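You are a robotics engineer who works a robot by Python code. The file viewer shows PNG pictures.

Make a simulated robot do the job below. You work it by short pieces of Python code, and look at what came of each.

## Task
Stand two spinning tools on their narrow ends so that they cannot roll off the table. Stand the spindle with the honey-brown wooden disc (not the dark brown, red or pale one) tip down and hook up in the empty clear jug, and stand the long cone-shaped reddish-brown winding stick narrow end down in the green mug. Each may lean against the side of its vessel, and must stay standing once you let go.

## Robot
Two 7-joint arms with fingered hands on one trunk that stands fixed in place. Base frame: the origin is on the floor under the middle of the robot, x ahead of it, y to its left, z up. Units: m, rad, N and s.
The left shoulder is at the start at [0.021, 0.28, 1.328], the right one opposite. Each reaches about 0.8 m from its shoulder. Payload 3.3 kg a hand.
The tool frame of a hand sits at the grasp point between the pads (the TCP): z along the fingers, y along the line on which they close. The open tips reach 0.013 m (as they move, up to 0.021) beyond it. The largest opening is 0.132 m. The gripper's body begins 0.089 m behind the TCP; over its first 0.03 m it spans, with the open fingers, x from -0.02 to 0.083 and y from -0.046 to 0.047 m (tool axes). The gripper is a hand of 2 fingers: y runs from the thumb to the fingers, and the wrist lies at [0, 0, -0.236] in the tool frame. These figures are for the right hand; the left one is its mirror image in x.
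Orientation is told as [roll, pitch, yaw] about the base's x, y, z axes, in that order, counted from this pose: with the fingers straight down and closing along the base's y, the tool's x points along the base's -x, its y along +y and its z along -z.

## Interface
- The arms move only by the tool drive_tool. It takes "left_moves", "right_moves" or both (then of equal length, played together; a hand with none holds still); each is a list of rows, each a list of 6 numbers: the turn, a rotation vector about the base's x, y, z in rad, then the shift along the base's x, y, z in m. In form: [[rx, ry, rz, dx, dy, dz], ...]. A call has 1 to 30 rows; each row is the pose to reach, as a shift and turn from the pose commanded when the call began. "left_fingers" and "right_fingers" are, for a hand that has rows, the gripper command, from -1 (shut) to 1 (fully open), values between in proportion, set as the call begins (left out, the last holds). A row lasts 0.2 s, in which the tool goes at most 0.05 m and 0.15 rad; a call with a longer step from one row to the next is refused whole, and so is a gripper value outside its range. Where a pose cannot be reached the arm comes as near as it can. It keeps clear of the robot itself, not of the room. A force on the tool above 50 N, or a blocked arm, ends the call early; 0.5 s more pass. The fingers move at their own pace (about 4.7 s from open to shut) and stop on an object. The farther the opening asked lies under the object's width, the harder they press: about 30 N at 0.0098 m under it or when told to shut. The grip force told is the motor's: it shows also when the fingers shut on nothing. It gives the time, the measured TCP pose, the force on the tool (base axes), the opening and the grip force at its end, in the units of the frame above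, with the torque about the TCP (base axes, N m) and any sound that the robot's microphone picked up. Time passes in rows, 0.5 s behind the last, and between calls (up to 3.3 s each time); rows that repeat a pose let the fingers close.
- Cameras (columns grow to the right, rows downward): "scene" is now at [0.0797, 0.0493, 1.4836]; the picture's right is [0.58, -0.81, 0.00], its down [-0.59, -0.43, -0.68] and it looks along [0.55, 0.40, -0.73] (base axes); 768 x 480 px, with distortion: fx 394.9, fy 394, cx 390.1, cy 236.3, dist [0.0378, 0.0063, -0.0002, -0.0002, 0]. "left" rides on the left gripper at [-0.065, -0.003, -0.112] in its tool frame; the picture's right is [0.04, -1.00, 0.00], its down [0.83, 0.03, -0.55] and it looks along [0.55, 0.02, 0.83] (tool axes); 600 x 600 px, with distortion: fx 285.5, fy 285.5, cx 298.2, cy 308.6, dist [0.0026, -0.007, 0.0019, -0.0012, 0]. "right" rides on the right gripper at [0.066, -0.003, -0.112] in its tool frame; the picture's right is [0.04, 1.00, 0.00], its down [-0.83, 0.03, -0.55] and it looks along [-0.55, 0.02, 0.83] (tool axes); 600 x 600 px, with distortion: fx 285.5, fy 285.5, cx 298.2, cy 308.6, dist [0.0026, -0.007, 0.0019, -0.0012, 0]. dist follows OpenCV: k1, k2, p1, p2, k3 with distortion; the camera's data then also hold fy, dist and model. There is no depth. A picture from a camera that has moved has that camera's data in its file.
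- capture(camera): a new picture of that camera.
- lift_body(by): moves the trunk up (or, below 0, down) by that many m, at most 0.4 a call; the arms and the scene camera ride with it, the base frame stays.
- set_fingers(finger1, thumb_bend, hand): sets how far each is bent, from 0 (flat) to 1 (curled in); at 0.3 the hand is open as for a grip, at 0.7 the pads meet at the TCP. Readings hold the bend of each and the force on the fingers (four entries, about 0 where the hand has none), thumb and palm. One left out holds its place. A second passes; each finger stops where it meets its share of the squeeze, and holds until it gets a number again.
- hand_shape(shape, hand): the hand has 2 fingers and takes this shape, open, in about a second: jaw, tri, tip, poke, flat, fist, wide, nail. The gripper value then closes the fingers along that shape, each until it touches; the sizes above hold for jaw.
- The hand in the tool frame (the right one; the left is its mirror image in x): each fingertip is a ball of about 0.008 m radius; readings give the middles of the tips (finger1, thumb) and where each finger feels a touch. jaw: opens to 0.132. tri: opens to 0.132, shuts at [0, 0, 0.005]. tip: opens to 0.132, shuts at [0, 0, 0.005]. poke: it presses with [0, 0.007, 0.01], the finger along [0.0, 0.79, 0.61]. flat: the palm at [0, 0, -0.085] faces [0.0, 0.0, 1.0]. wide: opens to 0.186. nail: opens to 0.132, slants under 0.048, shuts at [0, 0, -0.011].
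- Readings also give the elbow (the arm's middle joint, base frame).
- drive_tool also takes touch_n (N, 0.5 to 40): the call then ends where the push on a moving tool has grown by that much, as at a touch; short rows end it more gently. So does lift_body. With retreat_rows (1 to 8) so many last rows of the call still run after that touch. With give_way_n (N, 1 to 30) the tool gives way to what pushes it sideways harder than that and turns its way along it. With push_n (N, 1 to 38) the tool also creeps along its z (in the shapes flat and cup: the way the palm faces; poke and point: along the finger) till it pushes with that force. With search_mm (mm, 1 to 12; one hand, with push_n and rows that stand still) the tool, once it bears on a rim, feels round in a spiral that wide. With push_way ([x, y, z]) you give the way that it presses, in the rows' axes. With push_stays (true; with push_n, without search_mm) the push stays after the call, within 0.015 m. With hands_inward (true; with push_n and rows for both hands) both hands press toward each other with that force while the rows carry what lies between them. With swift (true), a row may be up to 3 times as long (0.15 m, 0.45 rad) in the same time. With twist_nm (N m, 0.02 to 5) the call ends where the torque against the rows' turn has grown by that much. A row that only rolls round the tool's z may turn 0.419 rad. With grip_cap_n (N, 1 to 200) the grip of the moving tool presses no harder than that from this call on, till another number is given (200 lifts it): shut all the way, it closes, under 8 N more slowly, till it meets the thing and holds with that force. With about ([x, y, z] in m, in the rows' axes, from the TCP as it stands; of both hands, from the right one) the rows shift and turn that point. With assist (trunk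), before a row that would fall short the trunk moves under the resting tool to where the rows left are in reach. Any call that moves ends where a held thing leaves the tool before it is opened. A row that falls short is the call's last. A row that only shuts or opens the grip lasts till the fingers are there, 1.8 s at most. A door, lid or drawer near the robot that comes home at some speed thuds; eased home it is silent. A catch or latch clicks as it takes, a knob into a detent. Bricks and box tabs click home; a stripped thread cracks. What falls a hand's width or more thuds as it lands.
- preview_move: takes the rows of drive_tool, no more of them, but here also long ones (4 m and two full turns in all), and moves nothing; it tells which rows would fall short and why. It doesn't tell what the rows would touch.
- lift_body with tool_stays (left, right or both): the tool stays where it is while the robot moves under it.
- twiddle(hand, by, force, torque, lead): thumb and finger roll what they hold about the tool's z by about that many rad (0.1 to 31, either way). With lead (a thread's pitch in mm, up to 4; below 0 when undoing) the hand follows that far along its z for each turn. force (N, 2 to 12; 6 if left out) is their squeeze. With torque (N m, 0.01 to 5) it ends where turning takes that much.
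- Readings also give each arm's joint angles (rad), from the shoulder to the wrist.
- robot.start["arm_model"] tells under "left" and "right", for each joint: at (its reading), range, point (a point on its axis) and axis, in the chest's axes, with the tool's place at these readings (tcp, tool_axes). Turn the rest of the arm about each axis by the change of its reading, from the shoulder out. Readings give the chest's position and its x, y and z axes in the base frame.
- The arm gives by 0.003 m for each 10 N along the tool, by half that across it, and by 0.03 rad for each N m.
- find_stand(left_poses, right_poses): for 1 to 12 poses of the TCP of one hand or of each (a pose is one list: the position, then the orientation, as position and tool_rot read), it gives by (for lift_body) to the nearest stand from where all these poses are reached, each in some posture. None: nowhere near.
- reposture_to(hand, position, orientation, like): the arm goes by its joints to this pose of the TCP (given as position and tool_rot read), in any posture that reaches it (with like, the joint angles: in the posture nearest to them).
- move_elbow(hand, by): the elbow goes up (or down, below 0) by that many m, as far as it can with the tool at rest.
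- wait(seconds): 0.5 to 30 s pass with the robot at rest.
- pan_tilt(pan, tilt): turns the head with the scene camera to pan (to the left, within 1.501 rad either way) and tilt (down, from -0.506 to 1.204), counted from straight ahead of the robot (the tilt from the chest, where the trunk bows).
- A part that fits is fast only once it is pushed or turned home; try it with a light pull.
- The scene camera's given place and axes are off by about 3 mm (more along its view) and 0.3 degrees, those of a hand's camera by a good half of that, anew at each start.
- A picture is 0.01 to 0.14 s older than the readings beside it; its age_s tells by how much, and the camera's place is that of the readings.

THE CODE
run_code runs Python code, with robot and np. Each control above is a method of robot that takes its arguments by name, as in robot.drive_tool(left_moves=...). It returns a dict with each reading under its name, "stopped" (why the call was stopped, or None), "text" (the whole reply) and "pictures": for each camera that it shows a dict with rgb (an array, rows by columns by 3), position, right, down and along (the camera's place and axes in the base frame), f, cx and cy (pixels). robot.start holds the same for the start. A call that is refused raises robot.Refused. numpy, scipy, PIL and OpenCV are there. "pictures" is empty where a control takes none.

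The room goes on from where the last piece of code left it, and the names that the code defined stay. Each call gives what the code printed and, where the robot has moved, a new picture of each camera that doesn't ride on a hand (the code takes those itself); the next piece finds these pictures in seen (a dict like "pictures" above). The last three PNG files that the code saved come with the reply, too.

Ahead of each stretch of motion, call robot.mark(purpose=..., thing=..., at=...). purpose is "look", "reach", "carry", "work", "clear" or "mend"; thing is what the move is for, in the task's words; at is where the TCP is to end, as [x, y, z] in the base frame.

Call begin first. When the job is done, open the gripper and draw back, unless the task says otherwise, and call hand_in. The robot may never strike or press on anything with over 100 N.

Request:
begin()

```text
The code runs in /workdir/runs/start0.
clock: 0.0
left_position: [0.2558, 0.3977, 1.2612]
left_tool_rot: [-0.002, 0.0, 0.0]
left_force: [0.2, -0.5, -0.2]
left_wrist_torque: [-0.02, 0.04, 0.05]
left_finger_gap: 0.132
left_finger_force: 0.1
left_shape: jaw
left_bend: [0.3, 0.3]
left_finger forces: [0.0, 0.0, 0.1, 0.1, 0.0, 0.0]
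left_fingertips: [[-0.0003, 0.0745, 0.0058], [-0.0001, -0.0748, 0.0056]]
left_joint angles: [0.073, 2.506, 0.269, 2.14, -1.155, 0.92, -2.262]
left_elbow: [0.0312, 0.4459, 1.5656]
right_position: [0.284, 0.0018, 1.2167]
right_tool_rot: [-0.003, -0.001, 0.0]
right_force: [-1.0, -0.1, 0.7]
right_wrist_torque: [0.01, -0.03, 0.01]
right_finger_gap: 0.1318
right_finger_force: 0.1
right_shape: jaw
right_bend: [0.3, 0.3]
right_finger forces: [0.0, 0.1, 0.0, 0.0, 0.0, 0.0]
right_fingertips: [[0.0001, 0.074, 0.0049], [0.0001, -0.074, 0.0053]]
right_joint angles: [2.431, -0.14, -1.766, 1.649, -1.138, 0.813, 1.887]
right_elbow: [0.2139, -0.2109, 1.5384]
trunk travel left (down, up): [-0.609, 0.152]
chest position: [0.0041, 0.0029, 1.3271]
chest axes: [[1.0, 0.0, -0.0066], [0.0, 1.0, -0.0018], [0.0066, 0.0018, 1.0]]
head pan, tilt: [0.623, 0.817]
at 0 s; pictures: scene
```

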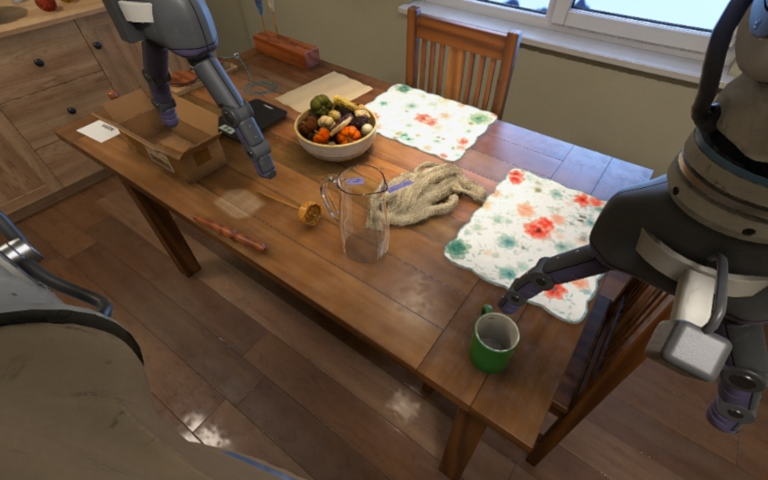

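```python
from PIL import Image
import cv2, json
print(robot.start.keys())
P={}
for c in ['scene','left','right']:
    r=robot.capture(camera=c)
    p=r['pictures'][c]; P[c]=p
    print({k:v for k,v in p.items() if k!='rgb'})
    im=Image.fromarray(p['rgb'])
    im=im.resize((im.width*2,im.height*2),Image.LANCZOS); im.save(c+'0.png')
print(robot.start['arm_model'])
```

```text
dict_keys(['stopped', 'text', 'clock', 'left_position', 'left_tool_rot', 'left_force', 'left_wrist_torque', 'left_finger_gap', 'left_finger_force', 'left_shape', 'left_bend', 'left_finger forces', 'left_fingertips', 'left_joint angles', 'left_elbow', 'right_position', 'right_tool_rot', 'right_force', 'right_wrist_torque', 'right_finger_gap', 'right_finger_force', 'right_shape', 'right_bend', 'right_finger forces', 'right_fingertips', 'right_joint angles', 'right_elbow', 'trunk travel left (down, up)', 'chest position', 'chest axes', 'head pan, tilt', 'pictures', 'arm_model'])
{'position': array([0.0797, 0.0493, 1.4836]), 'right': array([ 5.833e-01, -8.123e-01,  1.000e-04]), 'down': array([-0.5937, -0.4264, -0.6824]), 'along': array([ 0.5544,  0.398 , -0.7309]), 'f': 394.9, 'cx': 390.1, 'cy': 236.3, 'fy': 394.0, 'dist': array([ 0.0378,  0.0063, -0.0002, -0.0002,  0.    ]), 'model': 'radial', 'age_s': 0.024}
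{'position': array([0.3214, 0.3955, 1.3716]), 'right': array([-4.290e-02, -9.991e-01,  5.000e-04]), 'down': array([-0.8321,  0.036 ,  0.5535]), 'along': array([-0.553 ,  0.0234, -0.8328]), 'f': 285.5, 'cx': 298.2, 'cy': 308.6, 'fy': 285.5, 'dist': array([ 0.0026, -0.007 ,  0.0019, -0.0012,  0.    ]), 'model': 'radial', 'age_s': 0.02}
{'position': array([2.1700e-01, 6.0000e-04, 1.3295e+00]), 'right': array([-4.220e-02,  9.991e-01, -7.000e-04]), 'down': array([0.8335, 0.0355, 0.5514]), 'along': array([ 0.5509,  0.0227, -0.8343]), 'f': 285.5, 'cx': 298.2, 'cy': 308.6, 'fy': 285.5, 'dist': array([ 0.0026, -0.007 ,  0.0019, -0.0012,  0.    ]), 'model': 'radial', 'age_s': 0.045}
{'left': {'at': [0.07313, 2.50577, 0.26878, 2.13942, -1.15541, 0.92031, -2.2623], 'range': [[-1.15192, 2.96706], [-0.40143, 2.56563], [-2.56563, 2.56563], [0.03491, 2.51327], [-1.46608, 1.46608], [-2.00713, 2.00713], [-3.00197, 3.00197]], 'point': [[0.0169, 0.2117, 0.0013], [0.0169, 0.2778, 0.0014], [0.0116, 0.3296, 0.0716], [0.0261, 0.4443, 0.2419], [0.204, 0.3562, 0.2172], [0.2477, 0.3923, 0.1748], [0.2482, 0.3924, 0.1198]], 'axis': [[0.0, -1.0, -0.0018], [0.9971, -0.0001, 0.0755], [0.0607, -0.5924, -0.8033], [0.3079, 0.7767, -0.5495], [-0.4601, -0.384, -0.8005], [-0.6377, 0.7703, -0.003], [-0.008, -0.0027, 1.0]], 'slides': [False, False, False, False, False, False, False], 'tcp': [0.2496, 0.3929, -0.0616], 'tool_axes': [[-1.0, -0.0001, -0.008], [-0.0001, 1.0, 0.0027], [0.008, 0.0027, -1.0]]}, 'right': {'at': [2.43055, -0.13893, -1.76662, 1.64916, -1.13761, 0.81263, 1.8874], 'range': [[-1.15192, 2.96706], [-0.40143, 2.56563], [-2.56563, 2.56563], [0.03491, 2.51327], [-1.46608, 1.46608], [-2.00713, 2.00713], [-3.00197, 3.00197]], 'point': [[0.0169, -0.2166, 0.0005], [0.0169, -0.2826, 0.0004], [0.0732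, -0.2707, 0.0661], [0.2063, -0.2152, 0.213], [0.2263, -0.0194, 0.177], [0.2755, -0.0033, 0.1288], [0.276, -0.0031, 0.0738]], 'axis': [[0.0, -1.0, -0.0018], [0.7592, 0.0012, -0.6509], [0.6446, 0.1371, 0.7521], [-0.7622, 0.1915, 0.6183], [0.6473, 0.2128, 0.732], [-0.3122, 0.95, -0.0002], [0.0083, 0.0025, -1.0]], 'slides': [False, False, False, False, False, False, False], 'tcp': [0.2775, -0.0027, -0.1075], 'tool_axes': [[-1.0, -0.0008, -0.0083], [-0.0008, 1.0, 0.0025], [0.0083, 0.0025, -1.0]]}}
at 0 s; pictures: scene0.png, left0.png, right0.png
```

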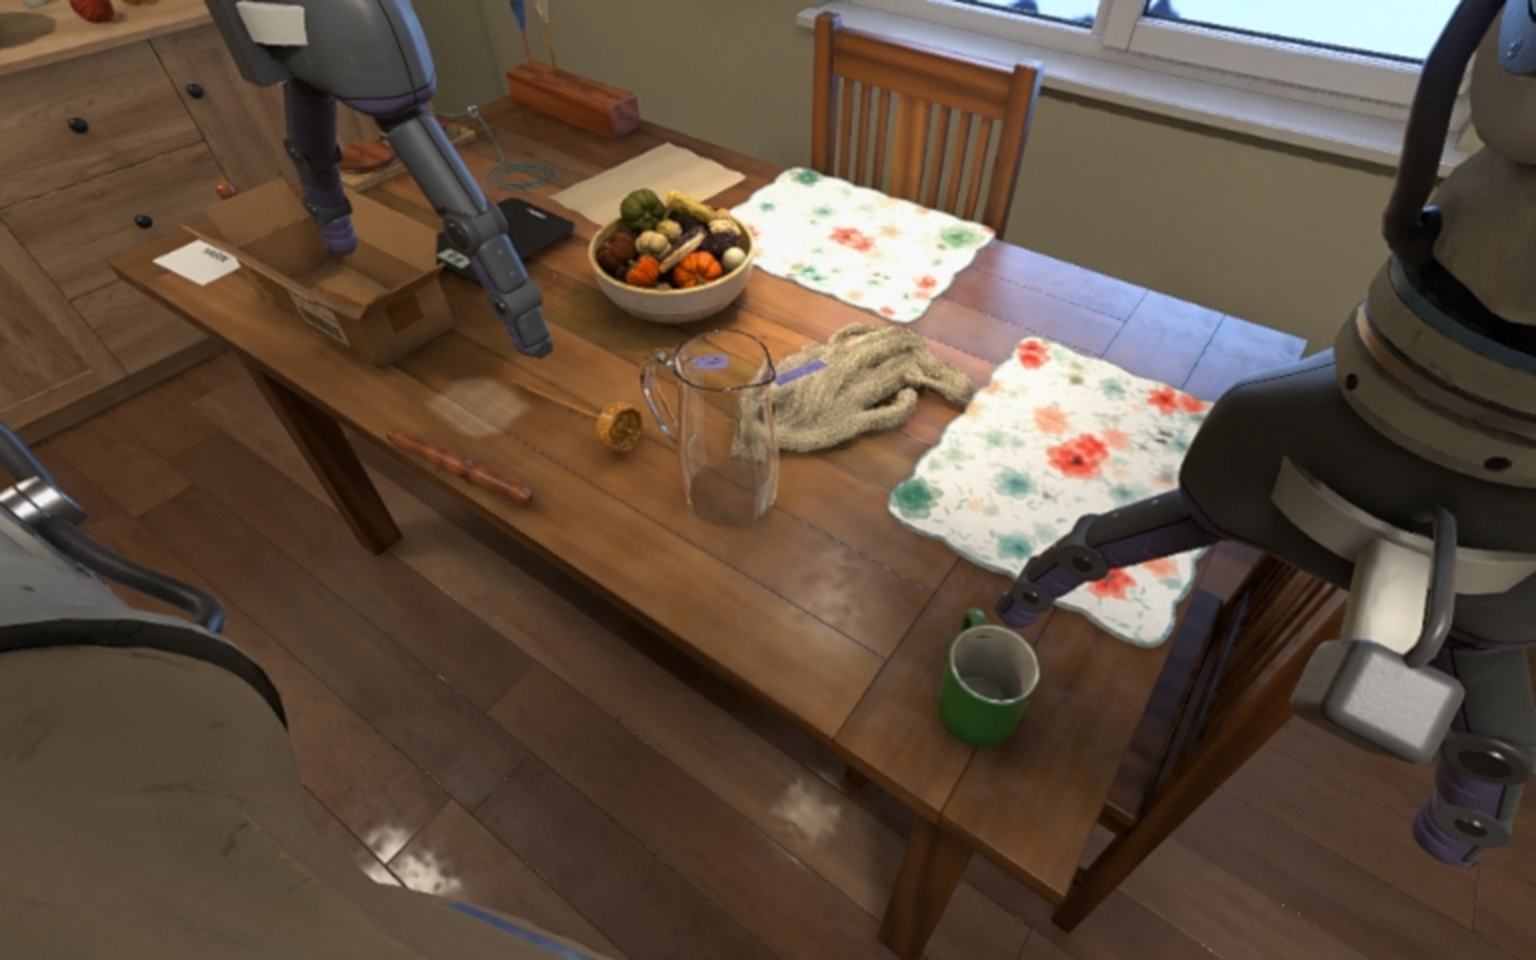

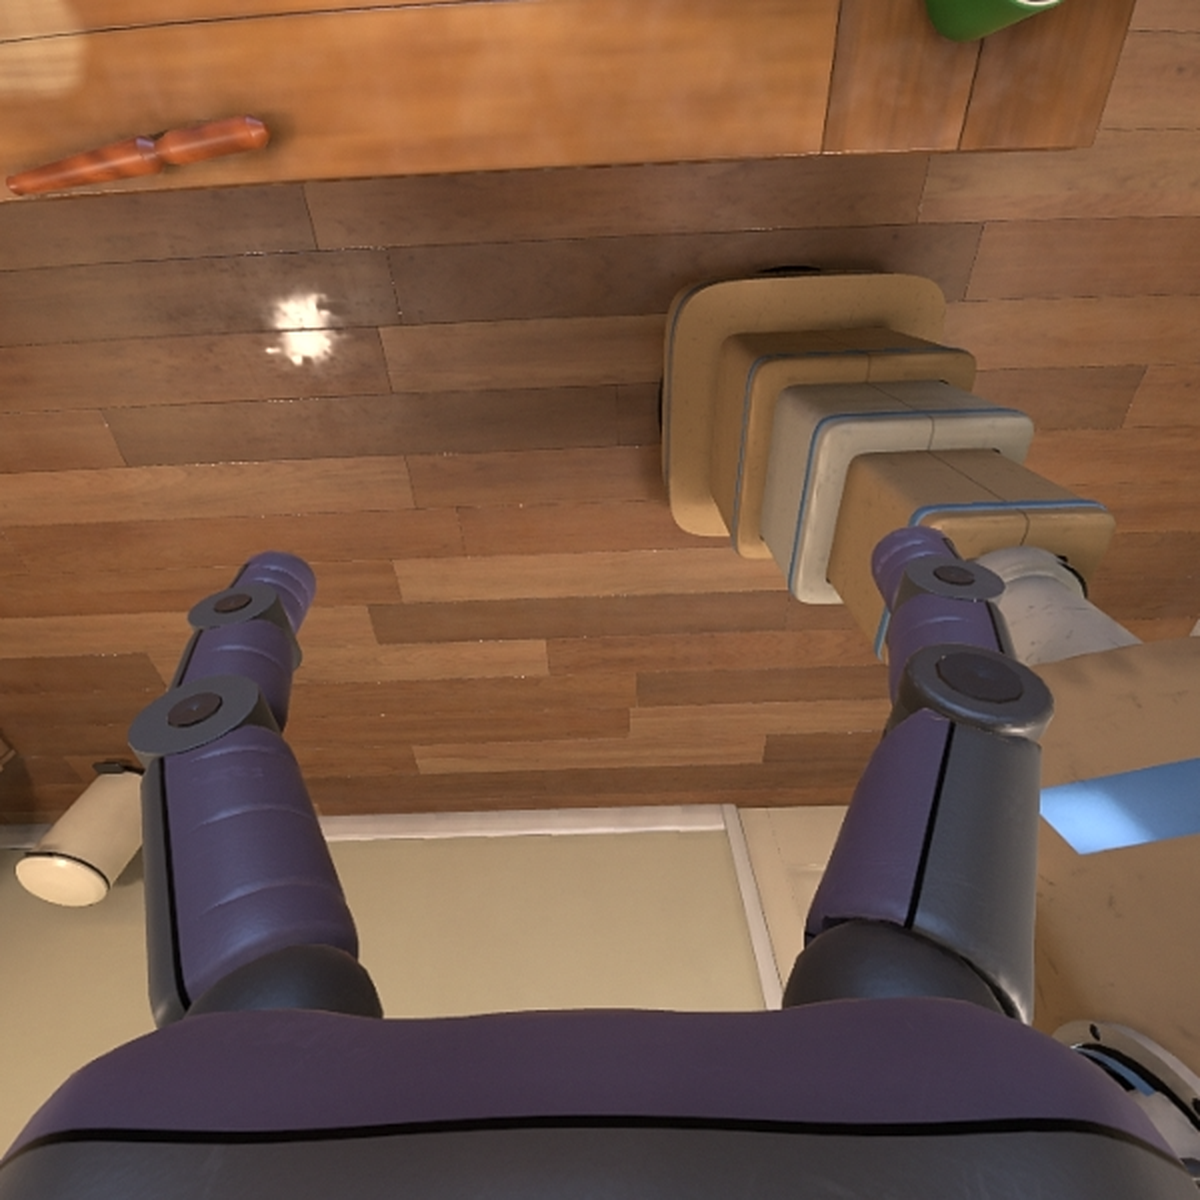

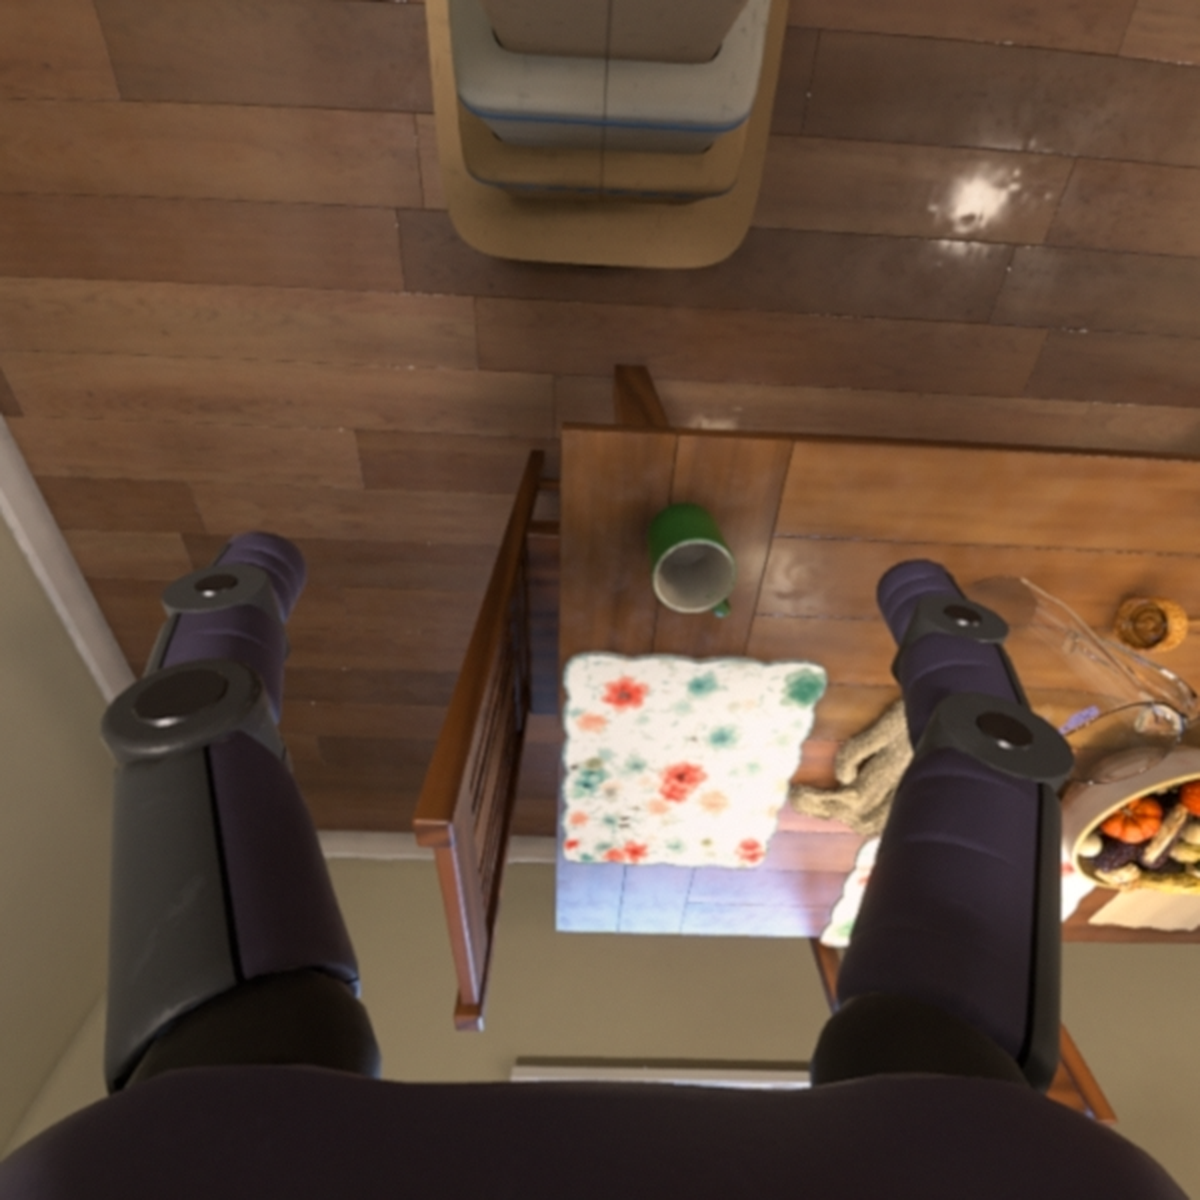

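```python
from scipy.spatial.transform import Rotation as Rot
np.set_printoptions(precision=4,suppress=True,linewidth=150)
def KD(p):
    return np.array([[p['f'],0,p['cx']],[0,p.get('fy',p['f']),p['cy']],[0,0,1.]]),np.array(p['dist'],float)
def Rc(p):
    R=np.array([p['right'],p['down'],p['along']],float).T
    U,S,V=np.linalg.svd(R); return U@V
def ray(p,u,v):
    K,D=KD(p)
    x=cv2.undistortPoints(np.array([[[u,v]]],float),K,D)[0,0]
    d=Rc(p)@np.array([x[0],x[1],1.]); return np.array(p['position'],float),d/np.linalg.norm(d)
def onz(p,u,v,z):
    o,d=ray(p,u,v); return o+d*(z-o[2])/d[2]
def proj(p,X):
    K,D=KD(p); X=np.atleast_2d(np.array(X,float))
    Y=(X-p['position'])@Rc(p)
    return cv2.projectPoints(Y,np.zeros(3),np.zeros(3),K,D)[0][:,0,:]
def tri(*obs):
    A=np.zeros((3,3));b=np.zeros(3);rs=[]
    for p,u,v in obs:
        o,d=ray(p,u,v);M=np.eye(3)-np.outer(d,d);A+=M;b+=M@o;rs.append((o,M))
    X=np.linalg.solve(A,b);return X,[round(float(np.linalg.norm(M@(X-o))),4) for o,M in rs]
def crop(p,x0,y0,x1,y1,s,name,grid=10,pts=None,gain=1.0):
    a=p['rgb'][y0:y1,x0:x1]
    a=np.clip(a*gain,0,255).astype(np.uint8)
    im=cv2.resize(a,None,fx=s,fy=s,interpolation=cv2.INTER_CUBIC).copy()
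    for x in range((x0//grid+1)*grid,x1,grid):
        X=int((x-x0+.5)*s);cv2.line(im,(X,0),(X,8),(255,255,0),1);cv2.putText(im,str(x),(X-12,20),0,.4,(255,255,0),1)
    for y in range((y0//grid+1)*grid,y1,grid):
        Y=int((y-y0+.5)*s);cv2.line(im,(0,Y),(8,Y),(255,255,0),1);cv2.putText(im,str(y),(10,Y+4),0,.4,(255,255,0),1)
    if pts is not None:
        for u,v in pts:
            cv2.circle(im,(int((u-x0+.5)*s),int((v-y0+.5)*s)),2,(0,255,255),-1)
    Image.fromarray(im).save(name)
crop(P['scene'],180,150,410,280,6,'a.png')
crop(P['scene'],60,0,340,170,5,'b.png',20)
crop(P['right'],480,270,600,400,8,'c.png')
```

```text
at 0 s; pictures: a.png, b.png, c.png
```

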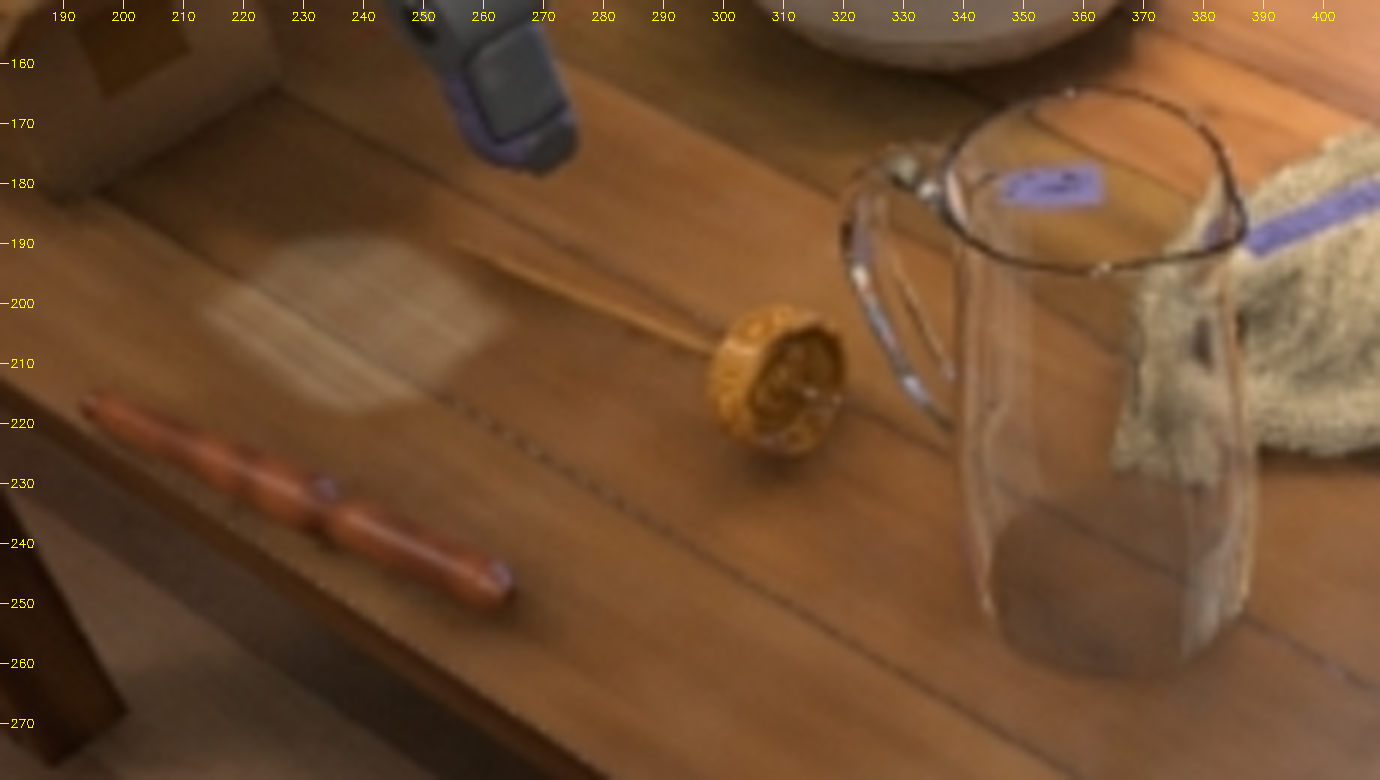

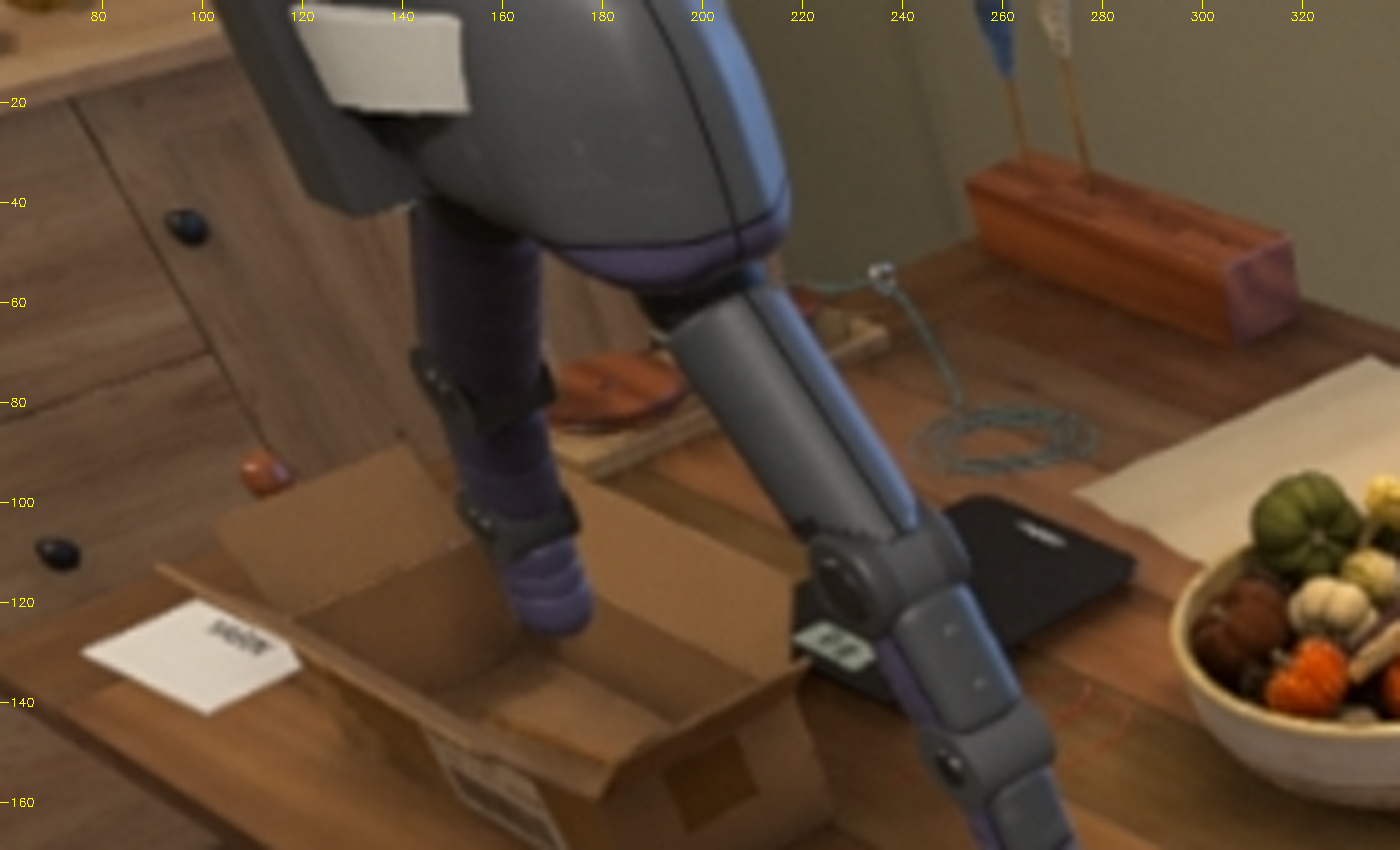

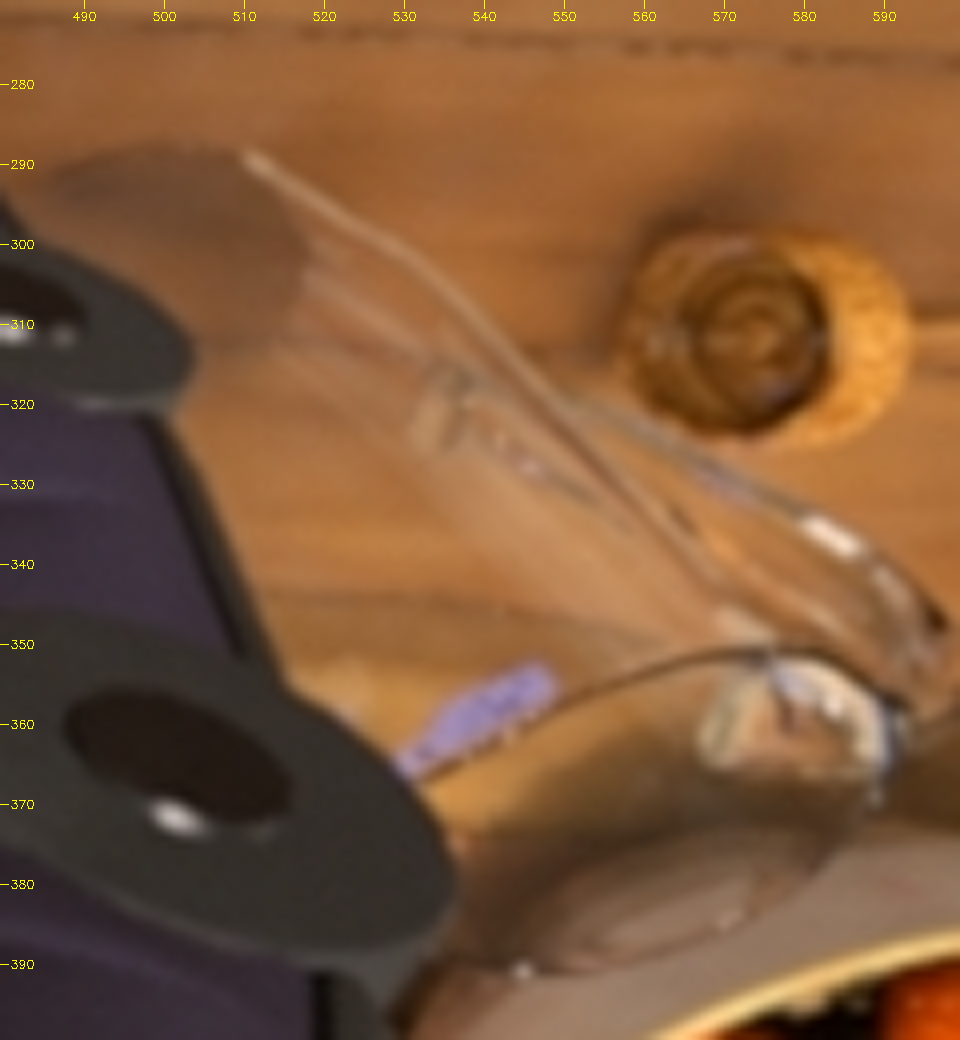

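```python
crop(P['scene'],400,290,560,460,6,'a.png')
crop(P['right'],270,195,430,345,6,'b.png')
crop(P['left'],0,20,180,130,7,'c.png')
```

```text
at 0 s; pictures: a.png, b.png, c.png
```

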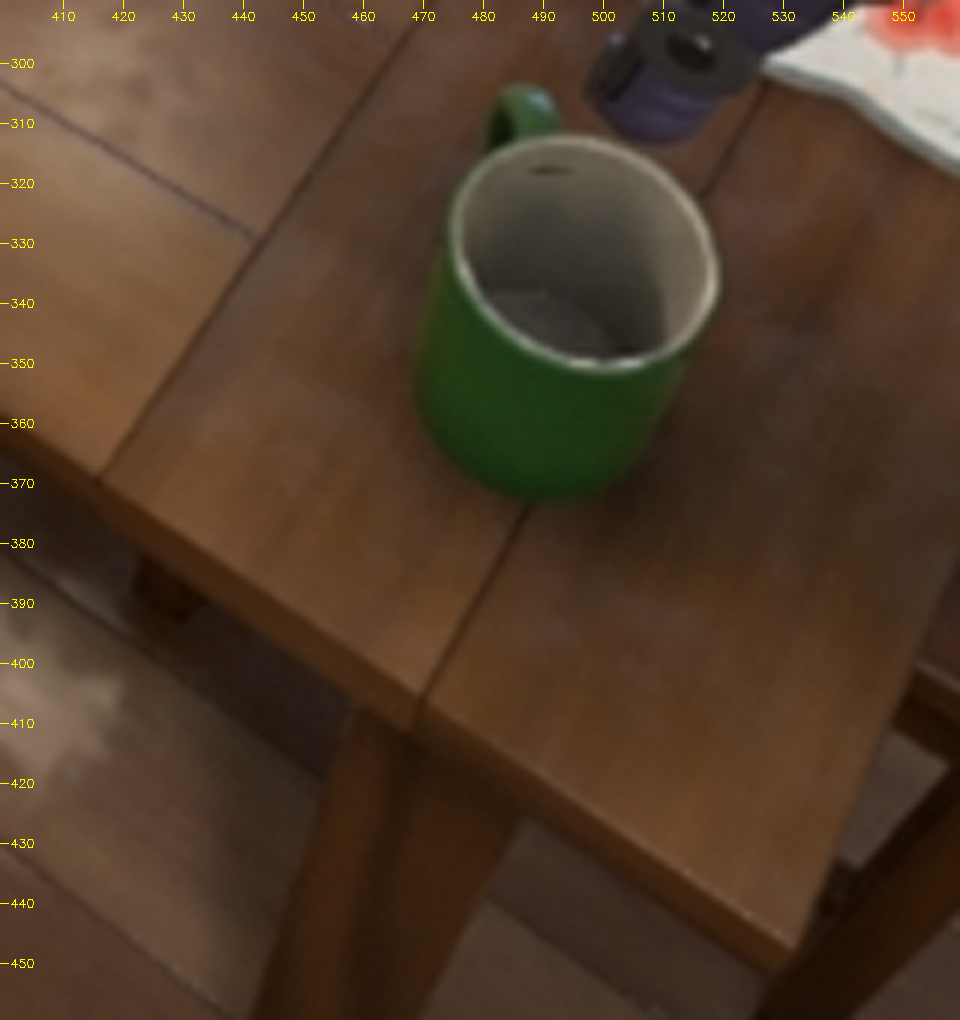

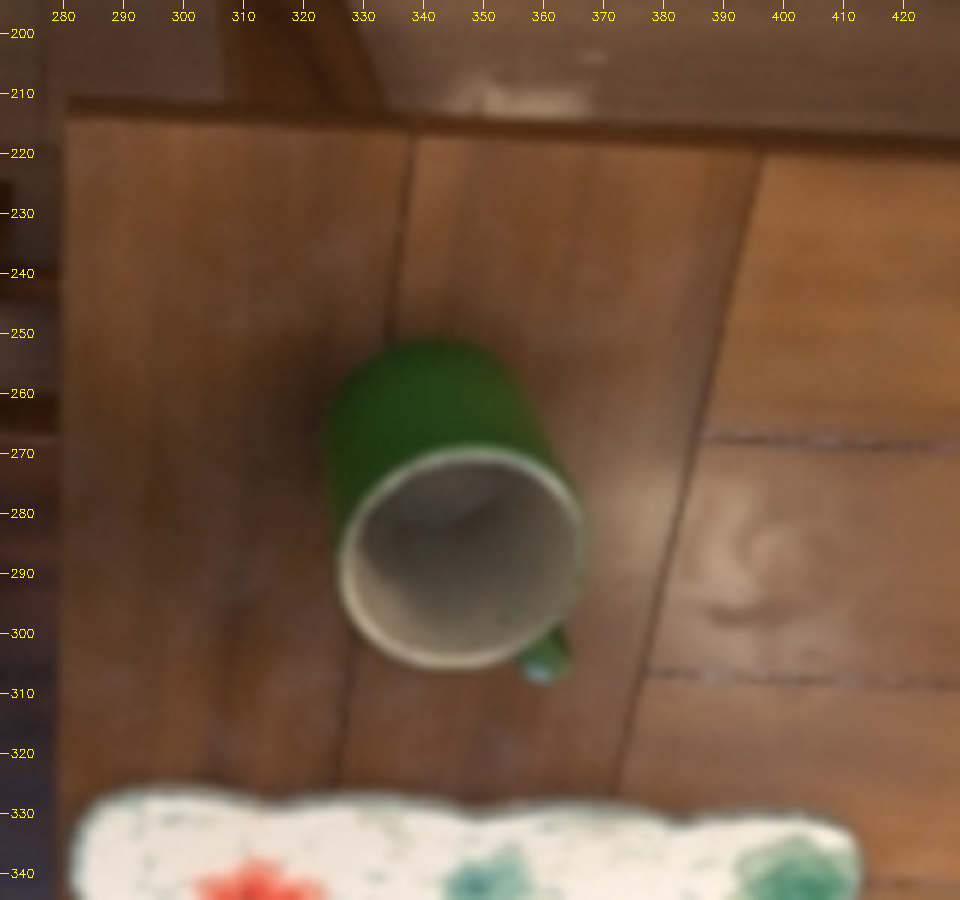

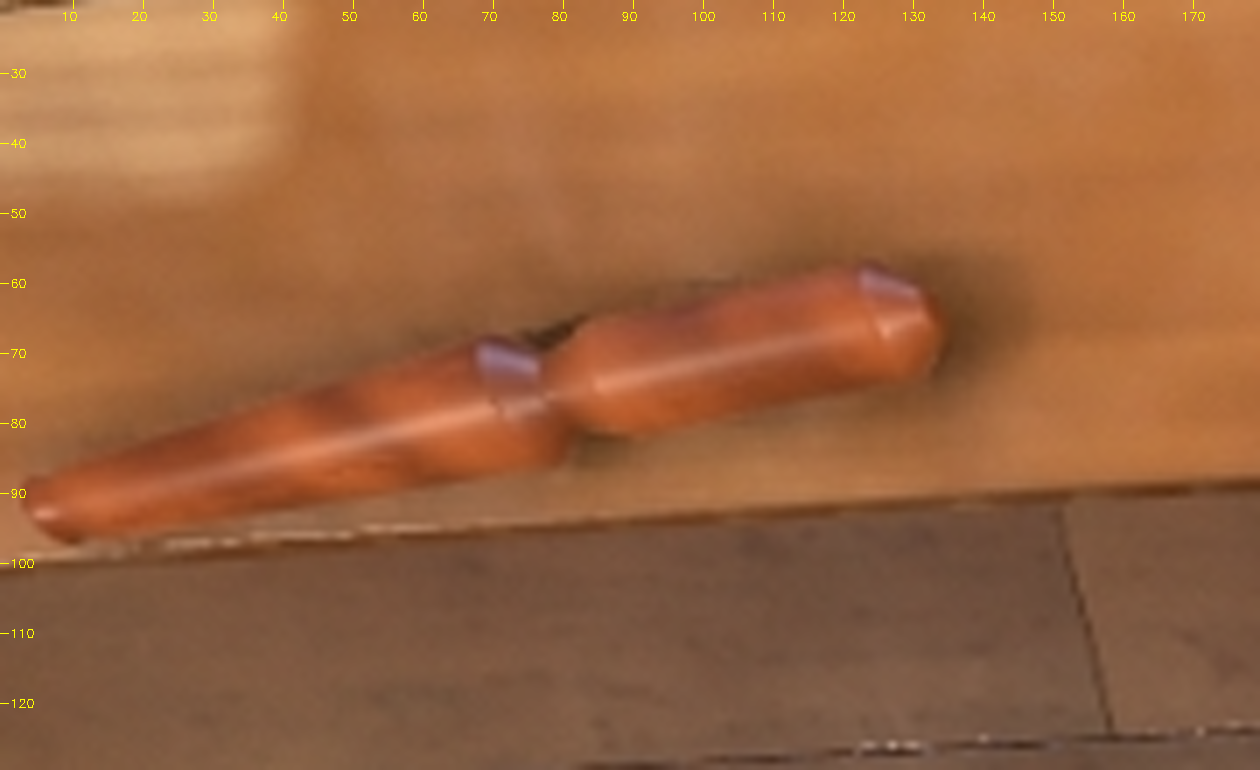

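```python
crop(P['left'],390,0,580,100,7,'c.png')
```

```text
at 0 s; pictures: c.png
```

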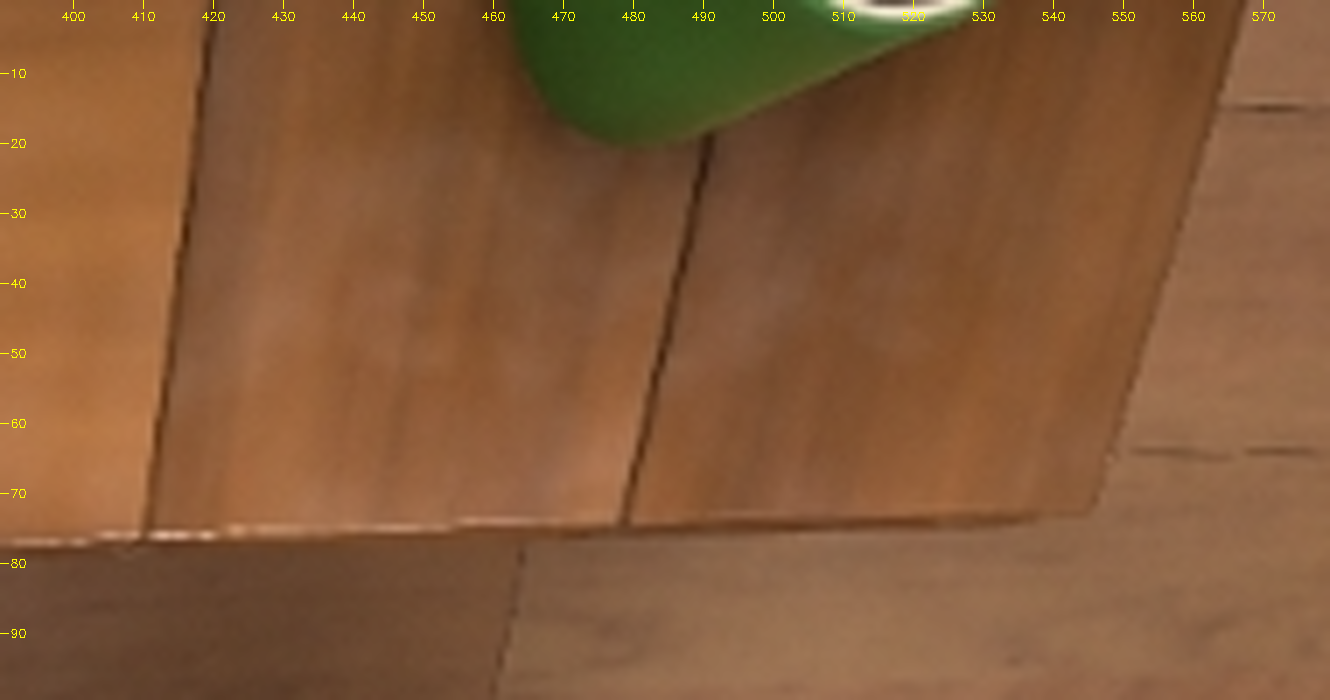

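```python
S,L,Rr=P['scene'],P['left'],P['right']
print('corner',tri((S,532,447.5),(Rr,280.5,214),(L,546,72.5)))
print('seam1',tri((S,470,405.5),(Rr,338.3,217),(L,478.7,74.2)))
print('seam2',tri((S,416,369.5),(Rr,396.5,219.8),(L,410.5,76)))
print('seam3',tri((S,442,330),(Rr,385.7,267)))
print('stick thick',tri((S,264.5,247.5),(L,133.5,66)))
print('stick neck',tri((S,234.5,234.5),(L,79,76.5)))
print('stick thin',tri((S,193.5,216.5),(L,3.5,92.5)))
print('whorl face',tri((S,312,213),(Rr,571,312)))
print('hook',tri((S,317,216),(Rr,562,312.5)))
from scipy.optimize import least_squares
def fitcircle(obs,x0):
    def res(x):
        return [np.linalg.norm(onz(p,u,v,x[2])[:2]-x[:2])-x[3] for p,u,v in obs]
    r=least_squares(res,x0);return r.x,np.abs(r.fun).max()
def c2(x0,y0,s,pts): return [(x0+a/s-.5,y0+b/s-.5) for a,b in pts]
mugS=c2(400,290,6,[(454,230),(480,165),(565,137),(660,175),(715,275),(690,340),(610,367),(510,332)])
mugR=c2(270,195,6,[(343,570),(380,490),(475,452),(560,485),(583,545),(545,628),(455,662),(375,636)])
print('mug rim',fitcircle([(S,*q) for q in mugS]+[(Rr,*q) for q in mugR],[.5,.1,.85,.04]))
jugS=c2(180,150,6,[(945,190),(975,130),(1075,91),(1170,110),(1220,165),(1100,270),(1000,255)])
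jugR=c2(480,270,8,[(500,745),(620,685),(760,652),(860,675),(525,970),(730,920)])
print('jug rim',fitcircle([(S,*q) for q in jugS]+[(Rr,*q) for q in jugR],[.55,.5,.95,.05]))
```

```text
corner (array([ 0.3749, -0.0271,  0.7568]), [0.0027, 0.0021, 0.0011])
seam1 (array([0.3752, 0.0873, 0.7566]), [0.0022, 0.0015, 0.0011])
seam2 (array([0.3755, 0.2027, 0.7569]), [0.0016, 0.0015, 0.0005])
seam3 (array([0.4782, 0.204 , 0.7565]), [0.0006, 0.0006])
stick thick (array([0.4066, 0.6504, 0.7846]), [0.0025, 0.0025])
stick neck (array([0.3987, 0.7491, 0.7753]), [0.0013, 0.0013])
stick thin (array([0.3869, 0.8999, 0.7605]), [0.0004, 0.0004])
whorl face (array([0.5437, 0.6203, 0.8076]), [0.0002, 0.0002])
hook (array([0.552 , 0.6129, 0.7962]), [0.0008, 0.0008])
mug rim (array([0.4797, 0.1039, 0.8552, 0.0379]), np.float64(0.0005939955253438517))
jug rim (array([0.5481, 0.4575, 0.9887, 0.0461]), np.float64(0.002622767238829128))
at 0 s; pictures: none, as the robot has not moved
```

```python
def cap(c,n=6):
    ps=[robot.capture(camera=c)['pictures'][c] for i in range(n)]
    p=dict(ps[-1]);p['rgb']=np.mean([q['rgb'].astype(float) for q in ps],0).round().astype(np.uint8);return p
S=cap('scene');Rr=cap('right');L=cap('left')
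S0,R0,L0=S,Rr,L
crop(S,240,175,335,235,14,'a.png',5,gain=1.4)
crop(S,310,155,400,270,9,'b.png',5,gain=1.3)
ZT=0.757
for z in [0.78,0.785,0.79]:
    print(z,onz(S,309,212.5,z),onz(Rr,575,312,z))
print('tip',onz(S,254,189.5,ZT+.002))
print('jug base',onz(S,365,245.5,ZT),onz(S,344.5,246,ZT),onz(S,366,262,ZT),onz(S,365,229,ZT),onz(Rr,518,302,ZT),onz(Rr,502,287.5,ZT))
```

```text
0.78 [0.5597 0.6513 0.78  ] [0.5604 0.6625 0.78  ]
0.785 [0.5563 0.647  0.785 ] [0.5572 0.6565 0.785 ]
0.79 [0.5529 0.6427 0.79  ] [0.5541 0.6504 0.79  ]
tip [0.5527 0.8591 0.759 ]
jug base [0.5695 0.477  0.757 ] [0.5388 0.5169 0.757 ] [0.5295 0.4426 0.757 ] [0.6141 0.5121 0.757 ] [0.5532 0.5365 0.757 ] [0.5164 0.4813 0.757 ]
at 0 s; pictures: a.png, b.png
```

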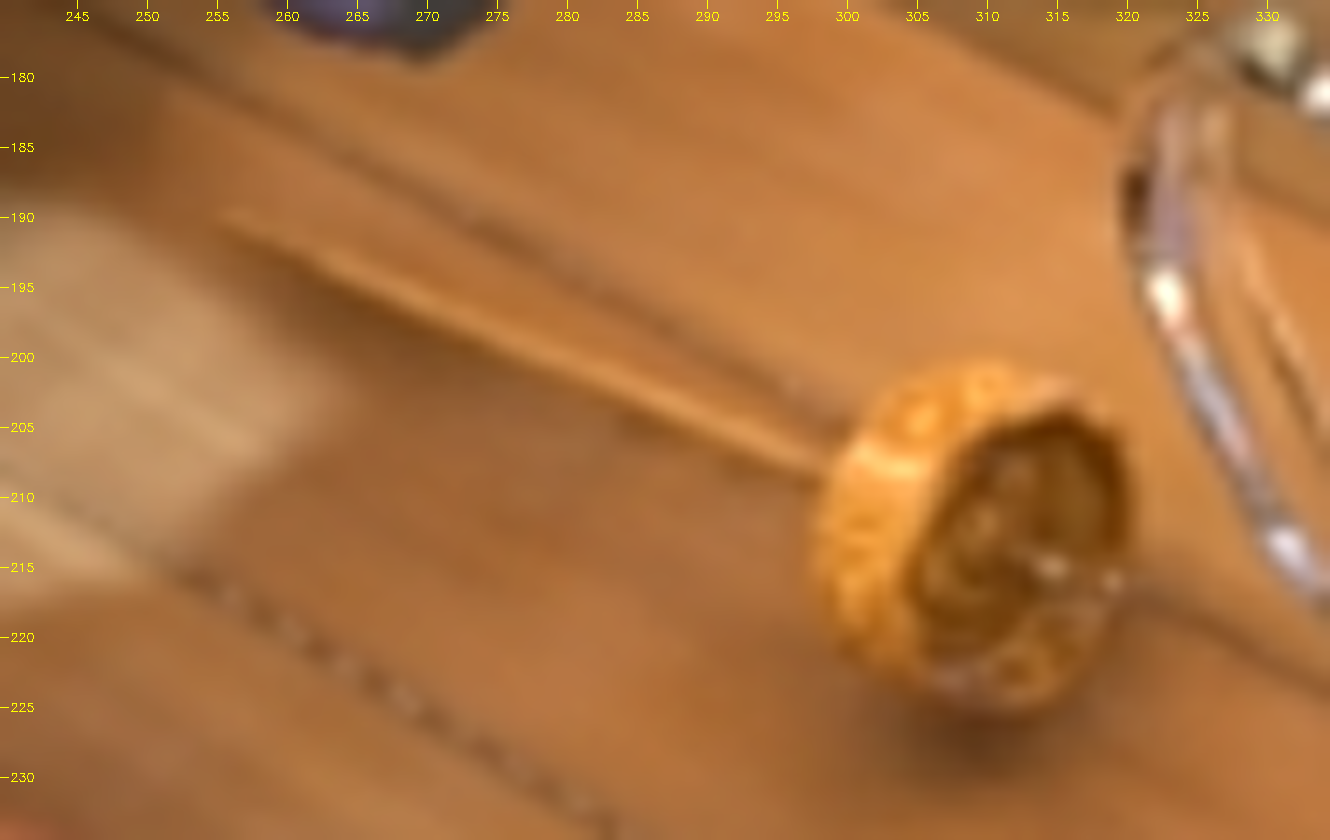

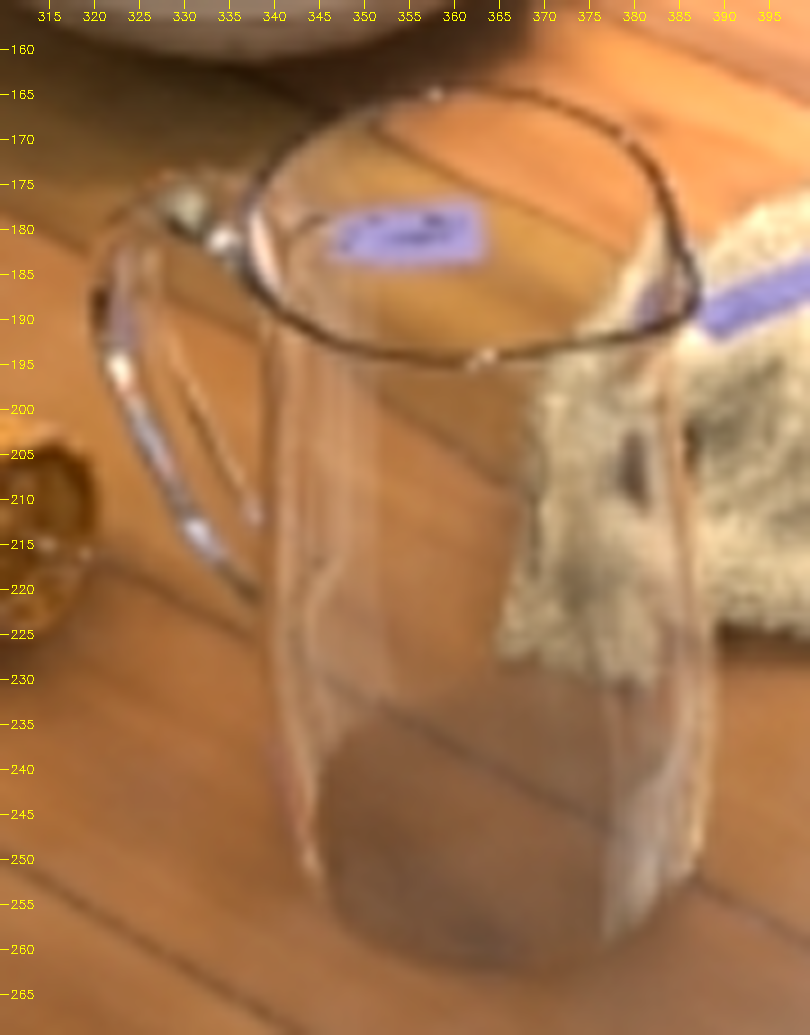

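```python
for z in [0.955,0.96,0.965,0.97,0.975]:
    js=c2(310,155,9,[(248,250),(280,155),(435,94),(560,105),(625,135),(440,362),(330,343),(270,305)])
    pts=np.array([onz(S,*q,z)[:2] for q in js])
    r=least_squares(lambda x:np.linalg.norm(pts-x[:2],axis=1)-x[2],[.57,.47,.05]);print(z,r.x,np.abs(r.fun).max(),'spout',onz(S,387,188.5,z),'handle',onz(S,320,188,z-.035))
RZ=np.diag([-1.,1,-1])
def R_of(rpy): return Rot.from_euler('xyz',rpy).as_matrix()@RZ
def rpy_of(R): return Rot.from_matrix(R@RZ).as_euler('xyz')
def ax(a,deg):
    a={'x':[1,0,0],'y':[0,1,0],'z':[0,0,1]}[a] if isinstance(a,str) else a
    a=np.array(a,float);return Rot.from_rotvec(a/np.linalg.norm(a)*np.radians(deg)).as_matrix()
def pose(p,R): return [float(v) for v in list(p)+list(rpy_of(R))]
for yaw in [90,-90]:
  for psi in [0,10,15]:
    for phi in [0,10]:
        R=ax('y',-psi)@ax('x',phi)@ax('z',yaw)@RZ
        r=robot.find_stand(left_poses=[pose([.556,.65,.795],R)])
        print(yaw,psi,phi,R[:,2],r['text'])
```

```text
0.955 [0.5786 0.4846 0.0506] 0.0009701972808817336 spout [0.5868 0.4212 0.955 ] handle [0.5355 0.5664 0.92  ]
0.96 [0.5738 0.4805 0.0501] 0.0009610214422818009 spout [0.582  0.4177 0.96  ] handle [0.5315 0.5618 0.925 ]
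0.965 [0.5691 0.4764 0.0496] 0.0009518442825325948 spout [0.5772 0.4142 0.965 ] handle [0.5275 0.5573 0.93  ]
0.97 [0.5644 0.4723 0.0491] 0.0009426656967667577 spout [0.5724 0.4107 0.97  ] handle [0.5234 0.5527 0.935 ]
0.975 [0.5597 0.4681 0.0487] 0.0009334891331627682 spout [0.5676 0.4071 0.975 ] handle [0.5194 0.5481 0.94  ]
90 0 0 [ 0.  0. -1.] by: None
90 0 10 [ 0.      0.1736 -0.9848] by: None
90 10 0 [ 0.1736  0.     -0.9848] by: None
90 10 10 [ 0.171   0.1736 -0.9698] by: None
90 15 0 [ 0.2588  0.     -0.9659] by: None
90 15 10 [ 0.2549  0.1736 -0.9513] by: None
-90 0 0 [ 0.  0. -1.] by: None
-90 0 10 [ 0.      0.1736 -0.9848] by: None
-90 10 0 [ 0.1736  0.     -0.9848] by: None
-90 10 10 [ 0.171   0.1736 -0.9698] by: None
-90 15 0 [ 0.2588  0.     -0.9659] by: None
-90 15 10 [ 0.2549  0.1736 -0.9513] by: None
at 0 s; pictures: scene
```

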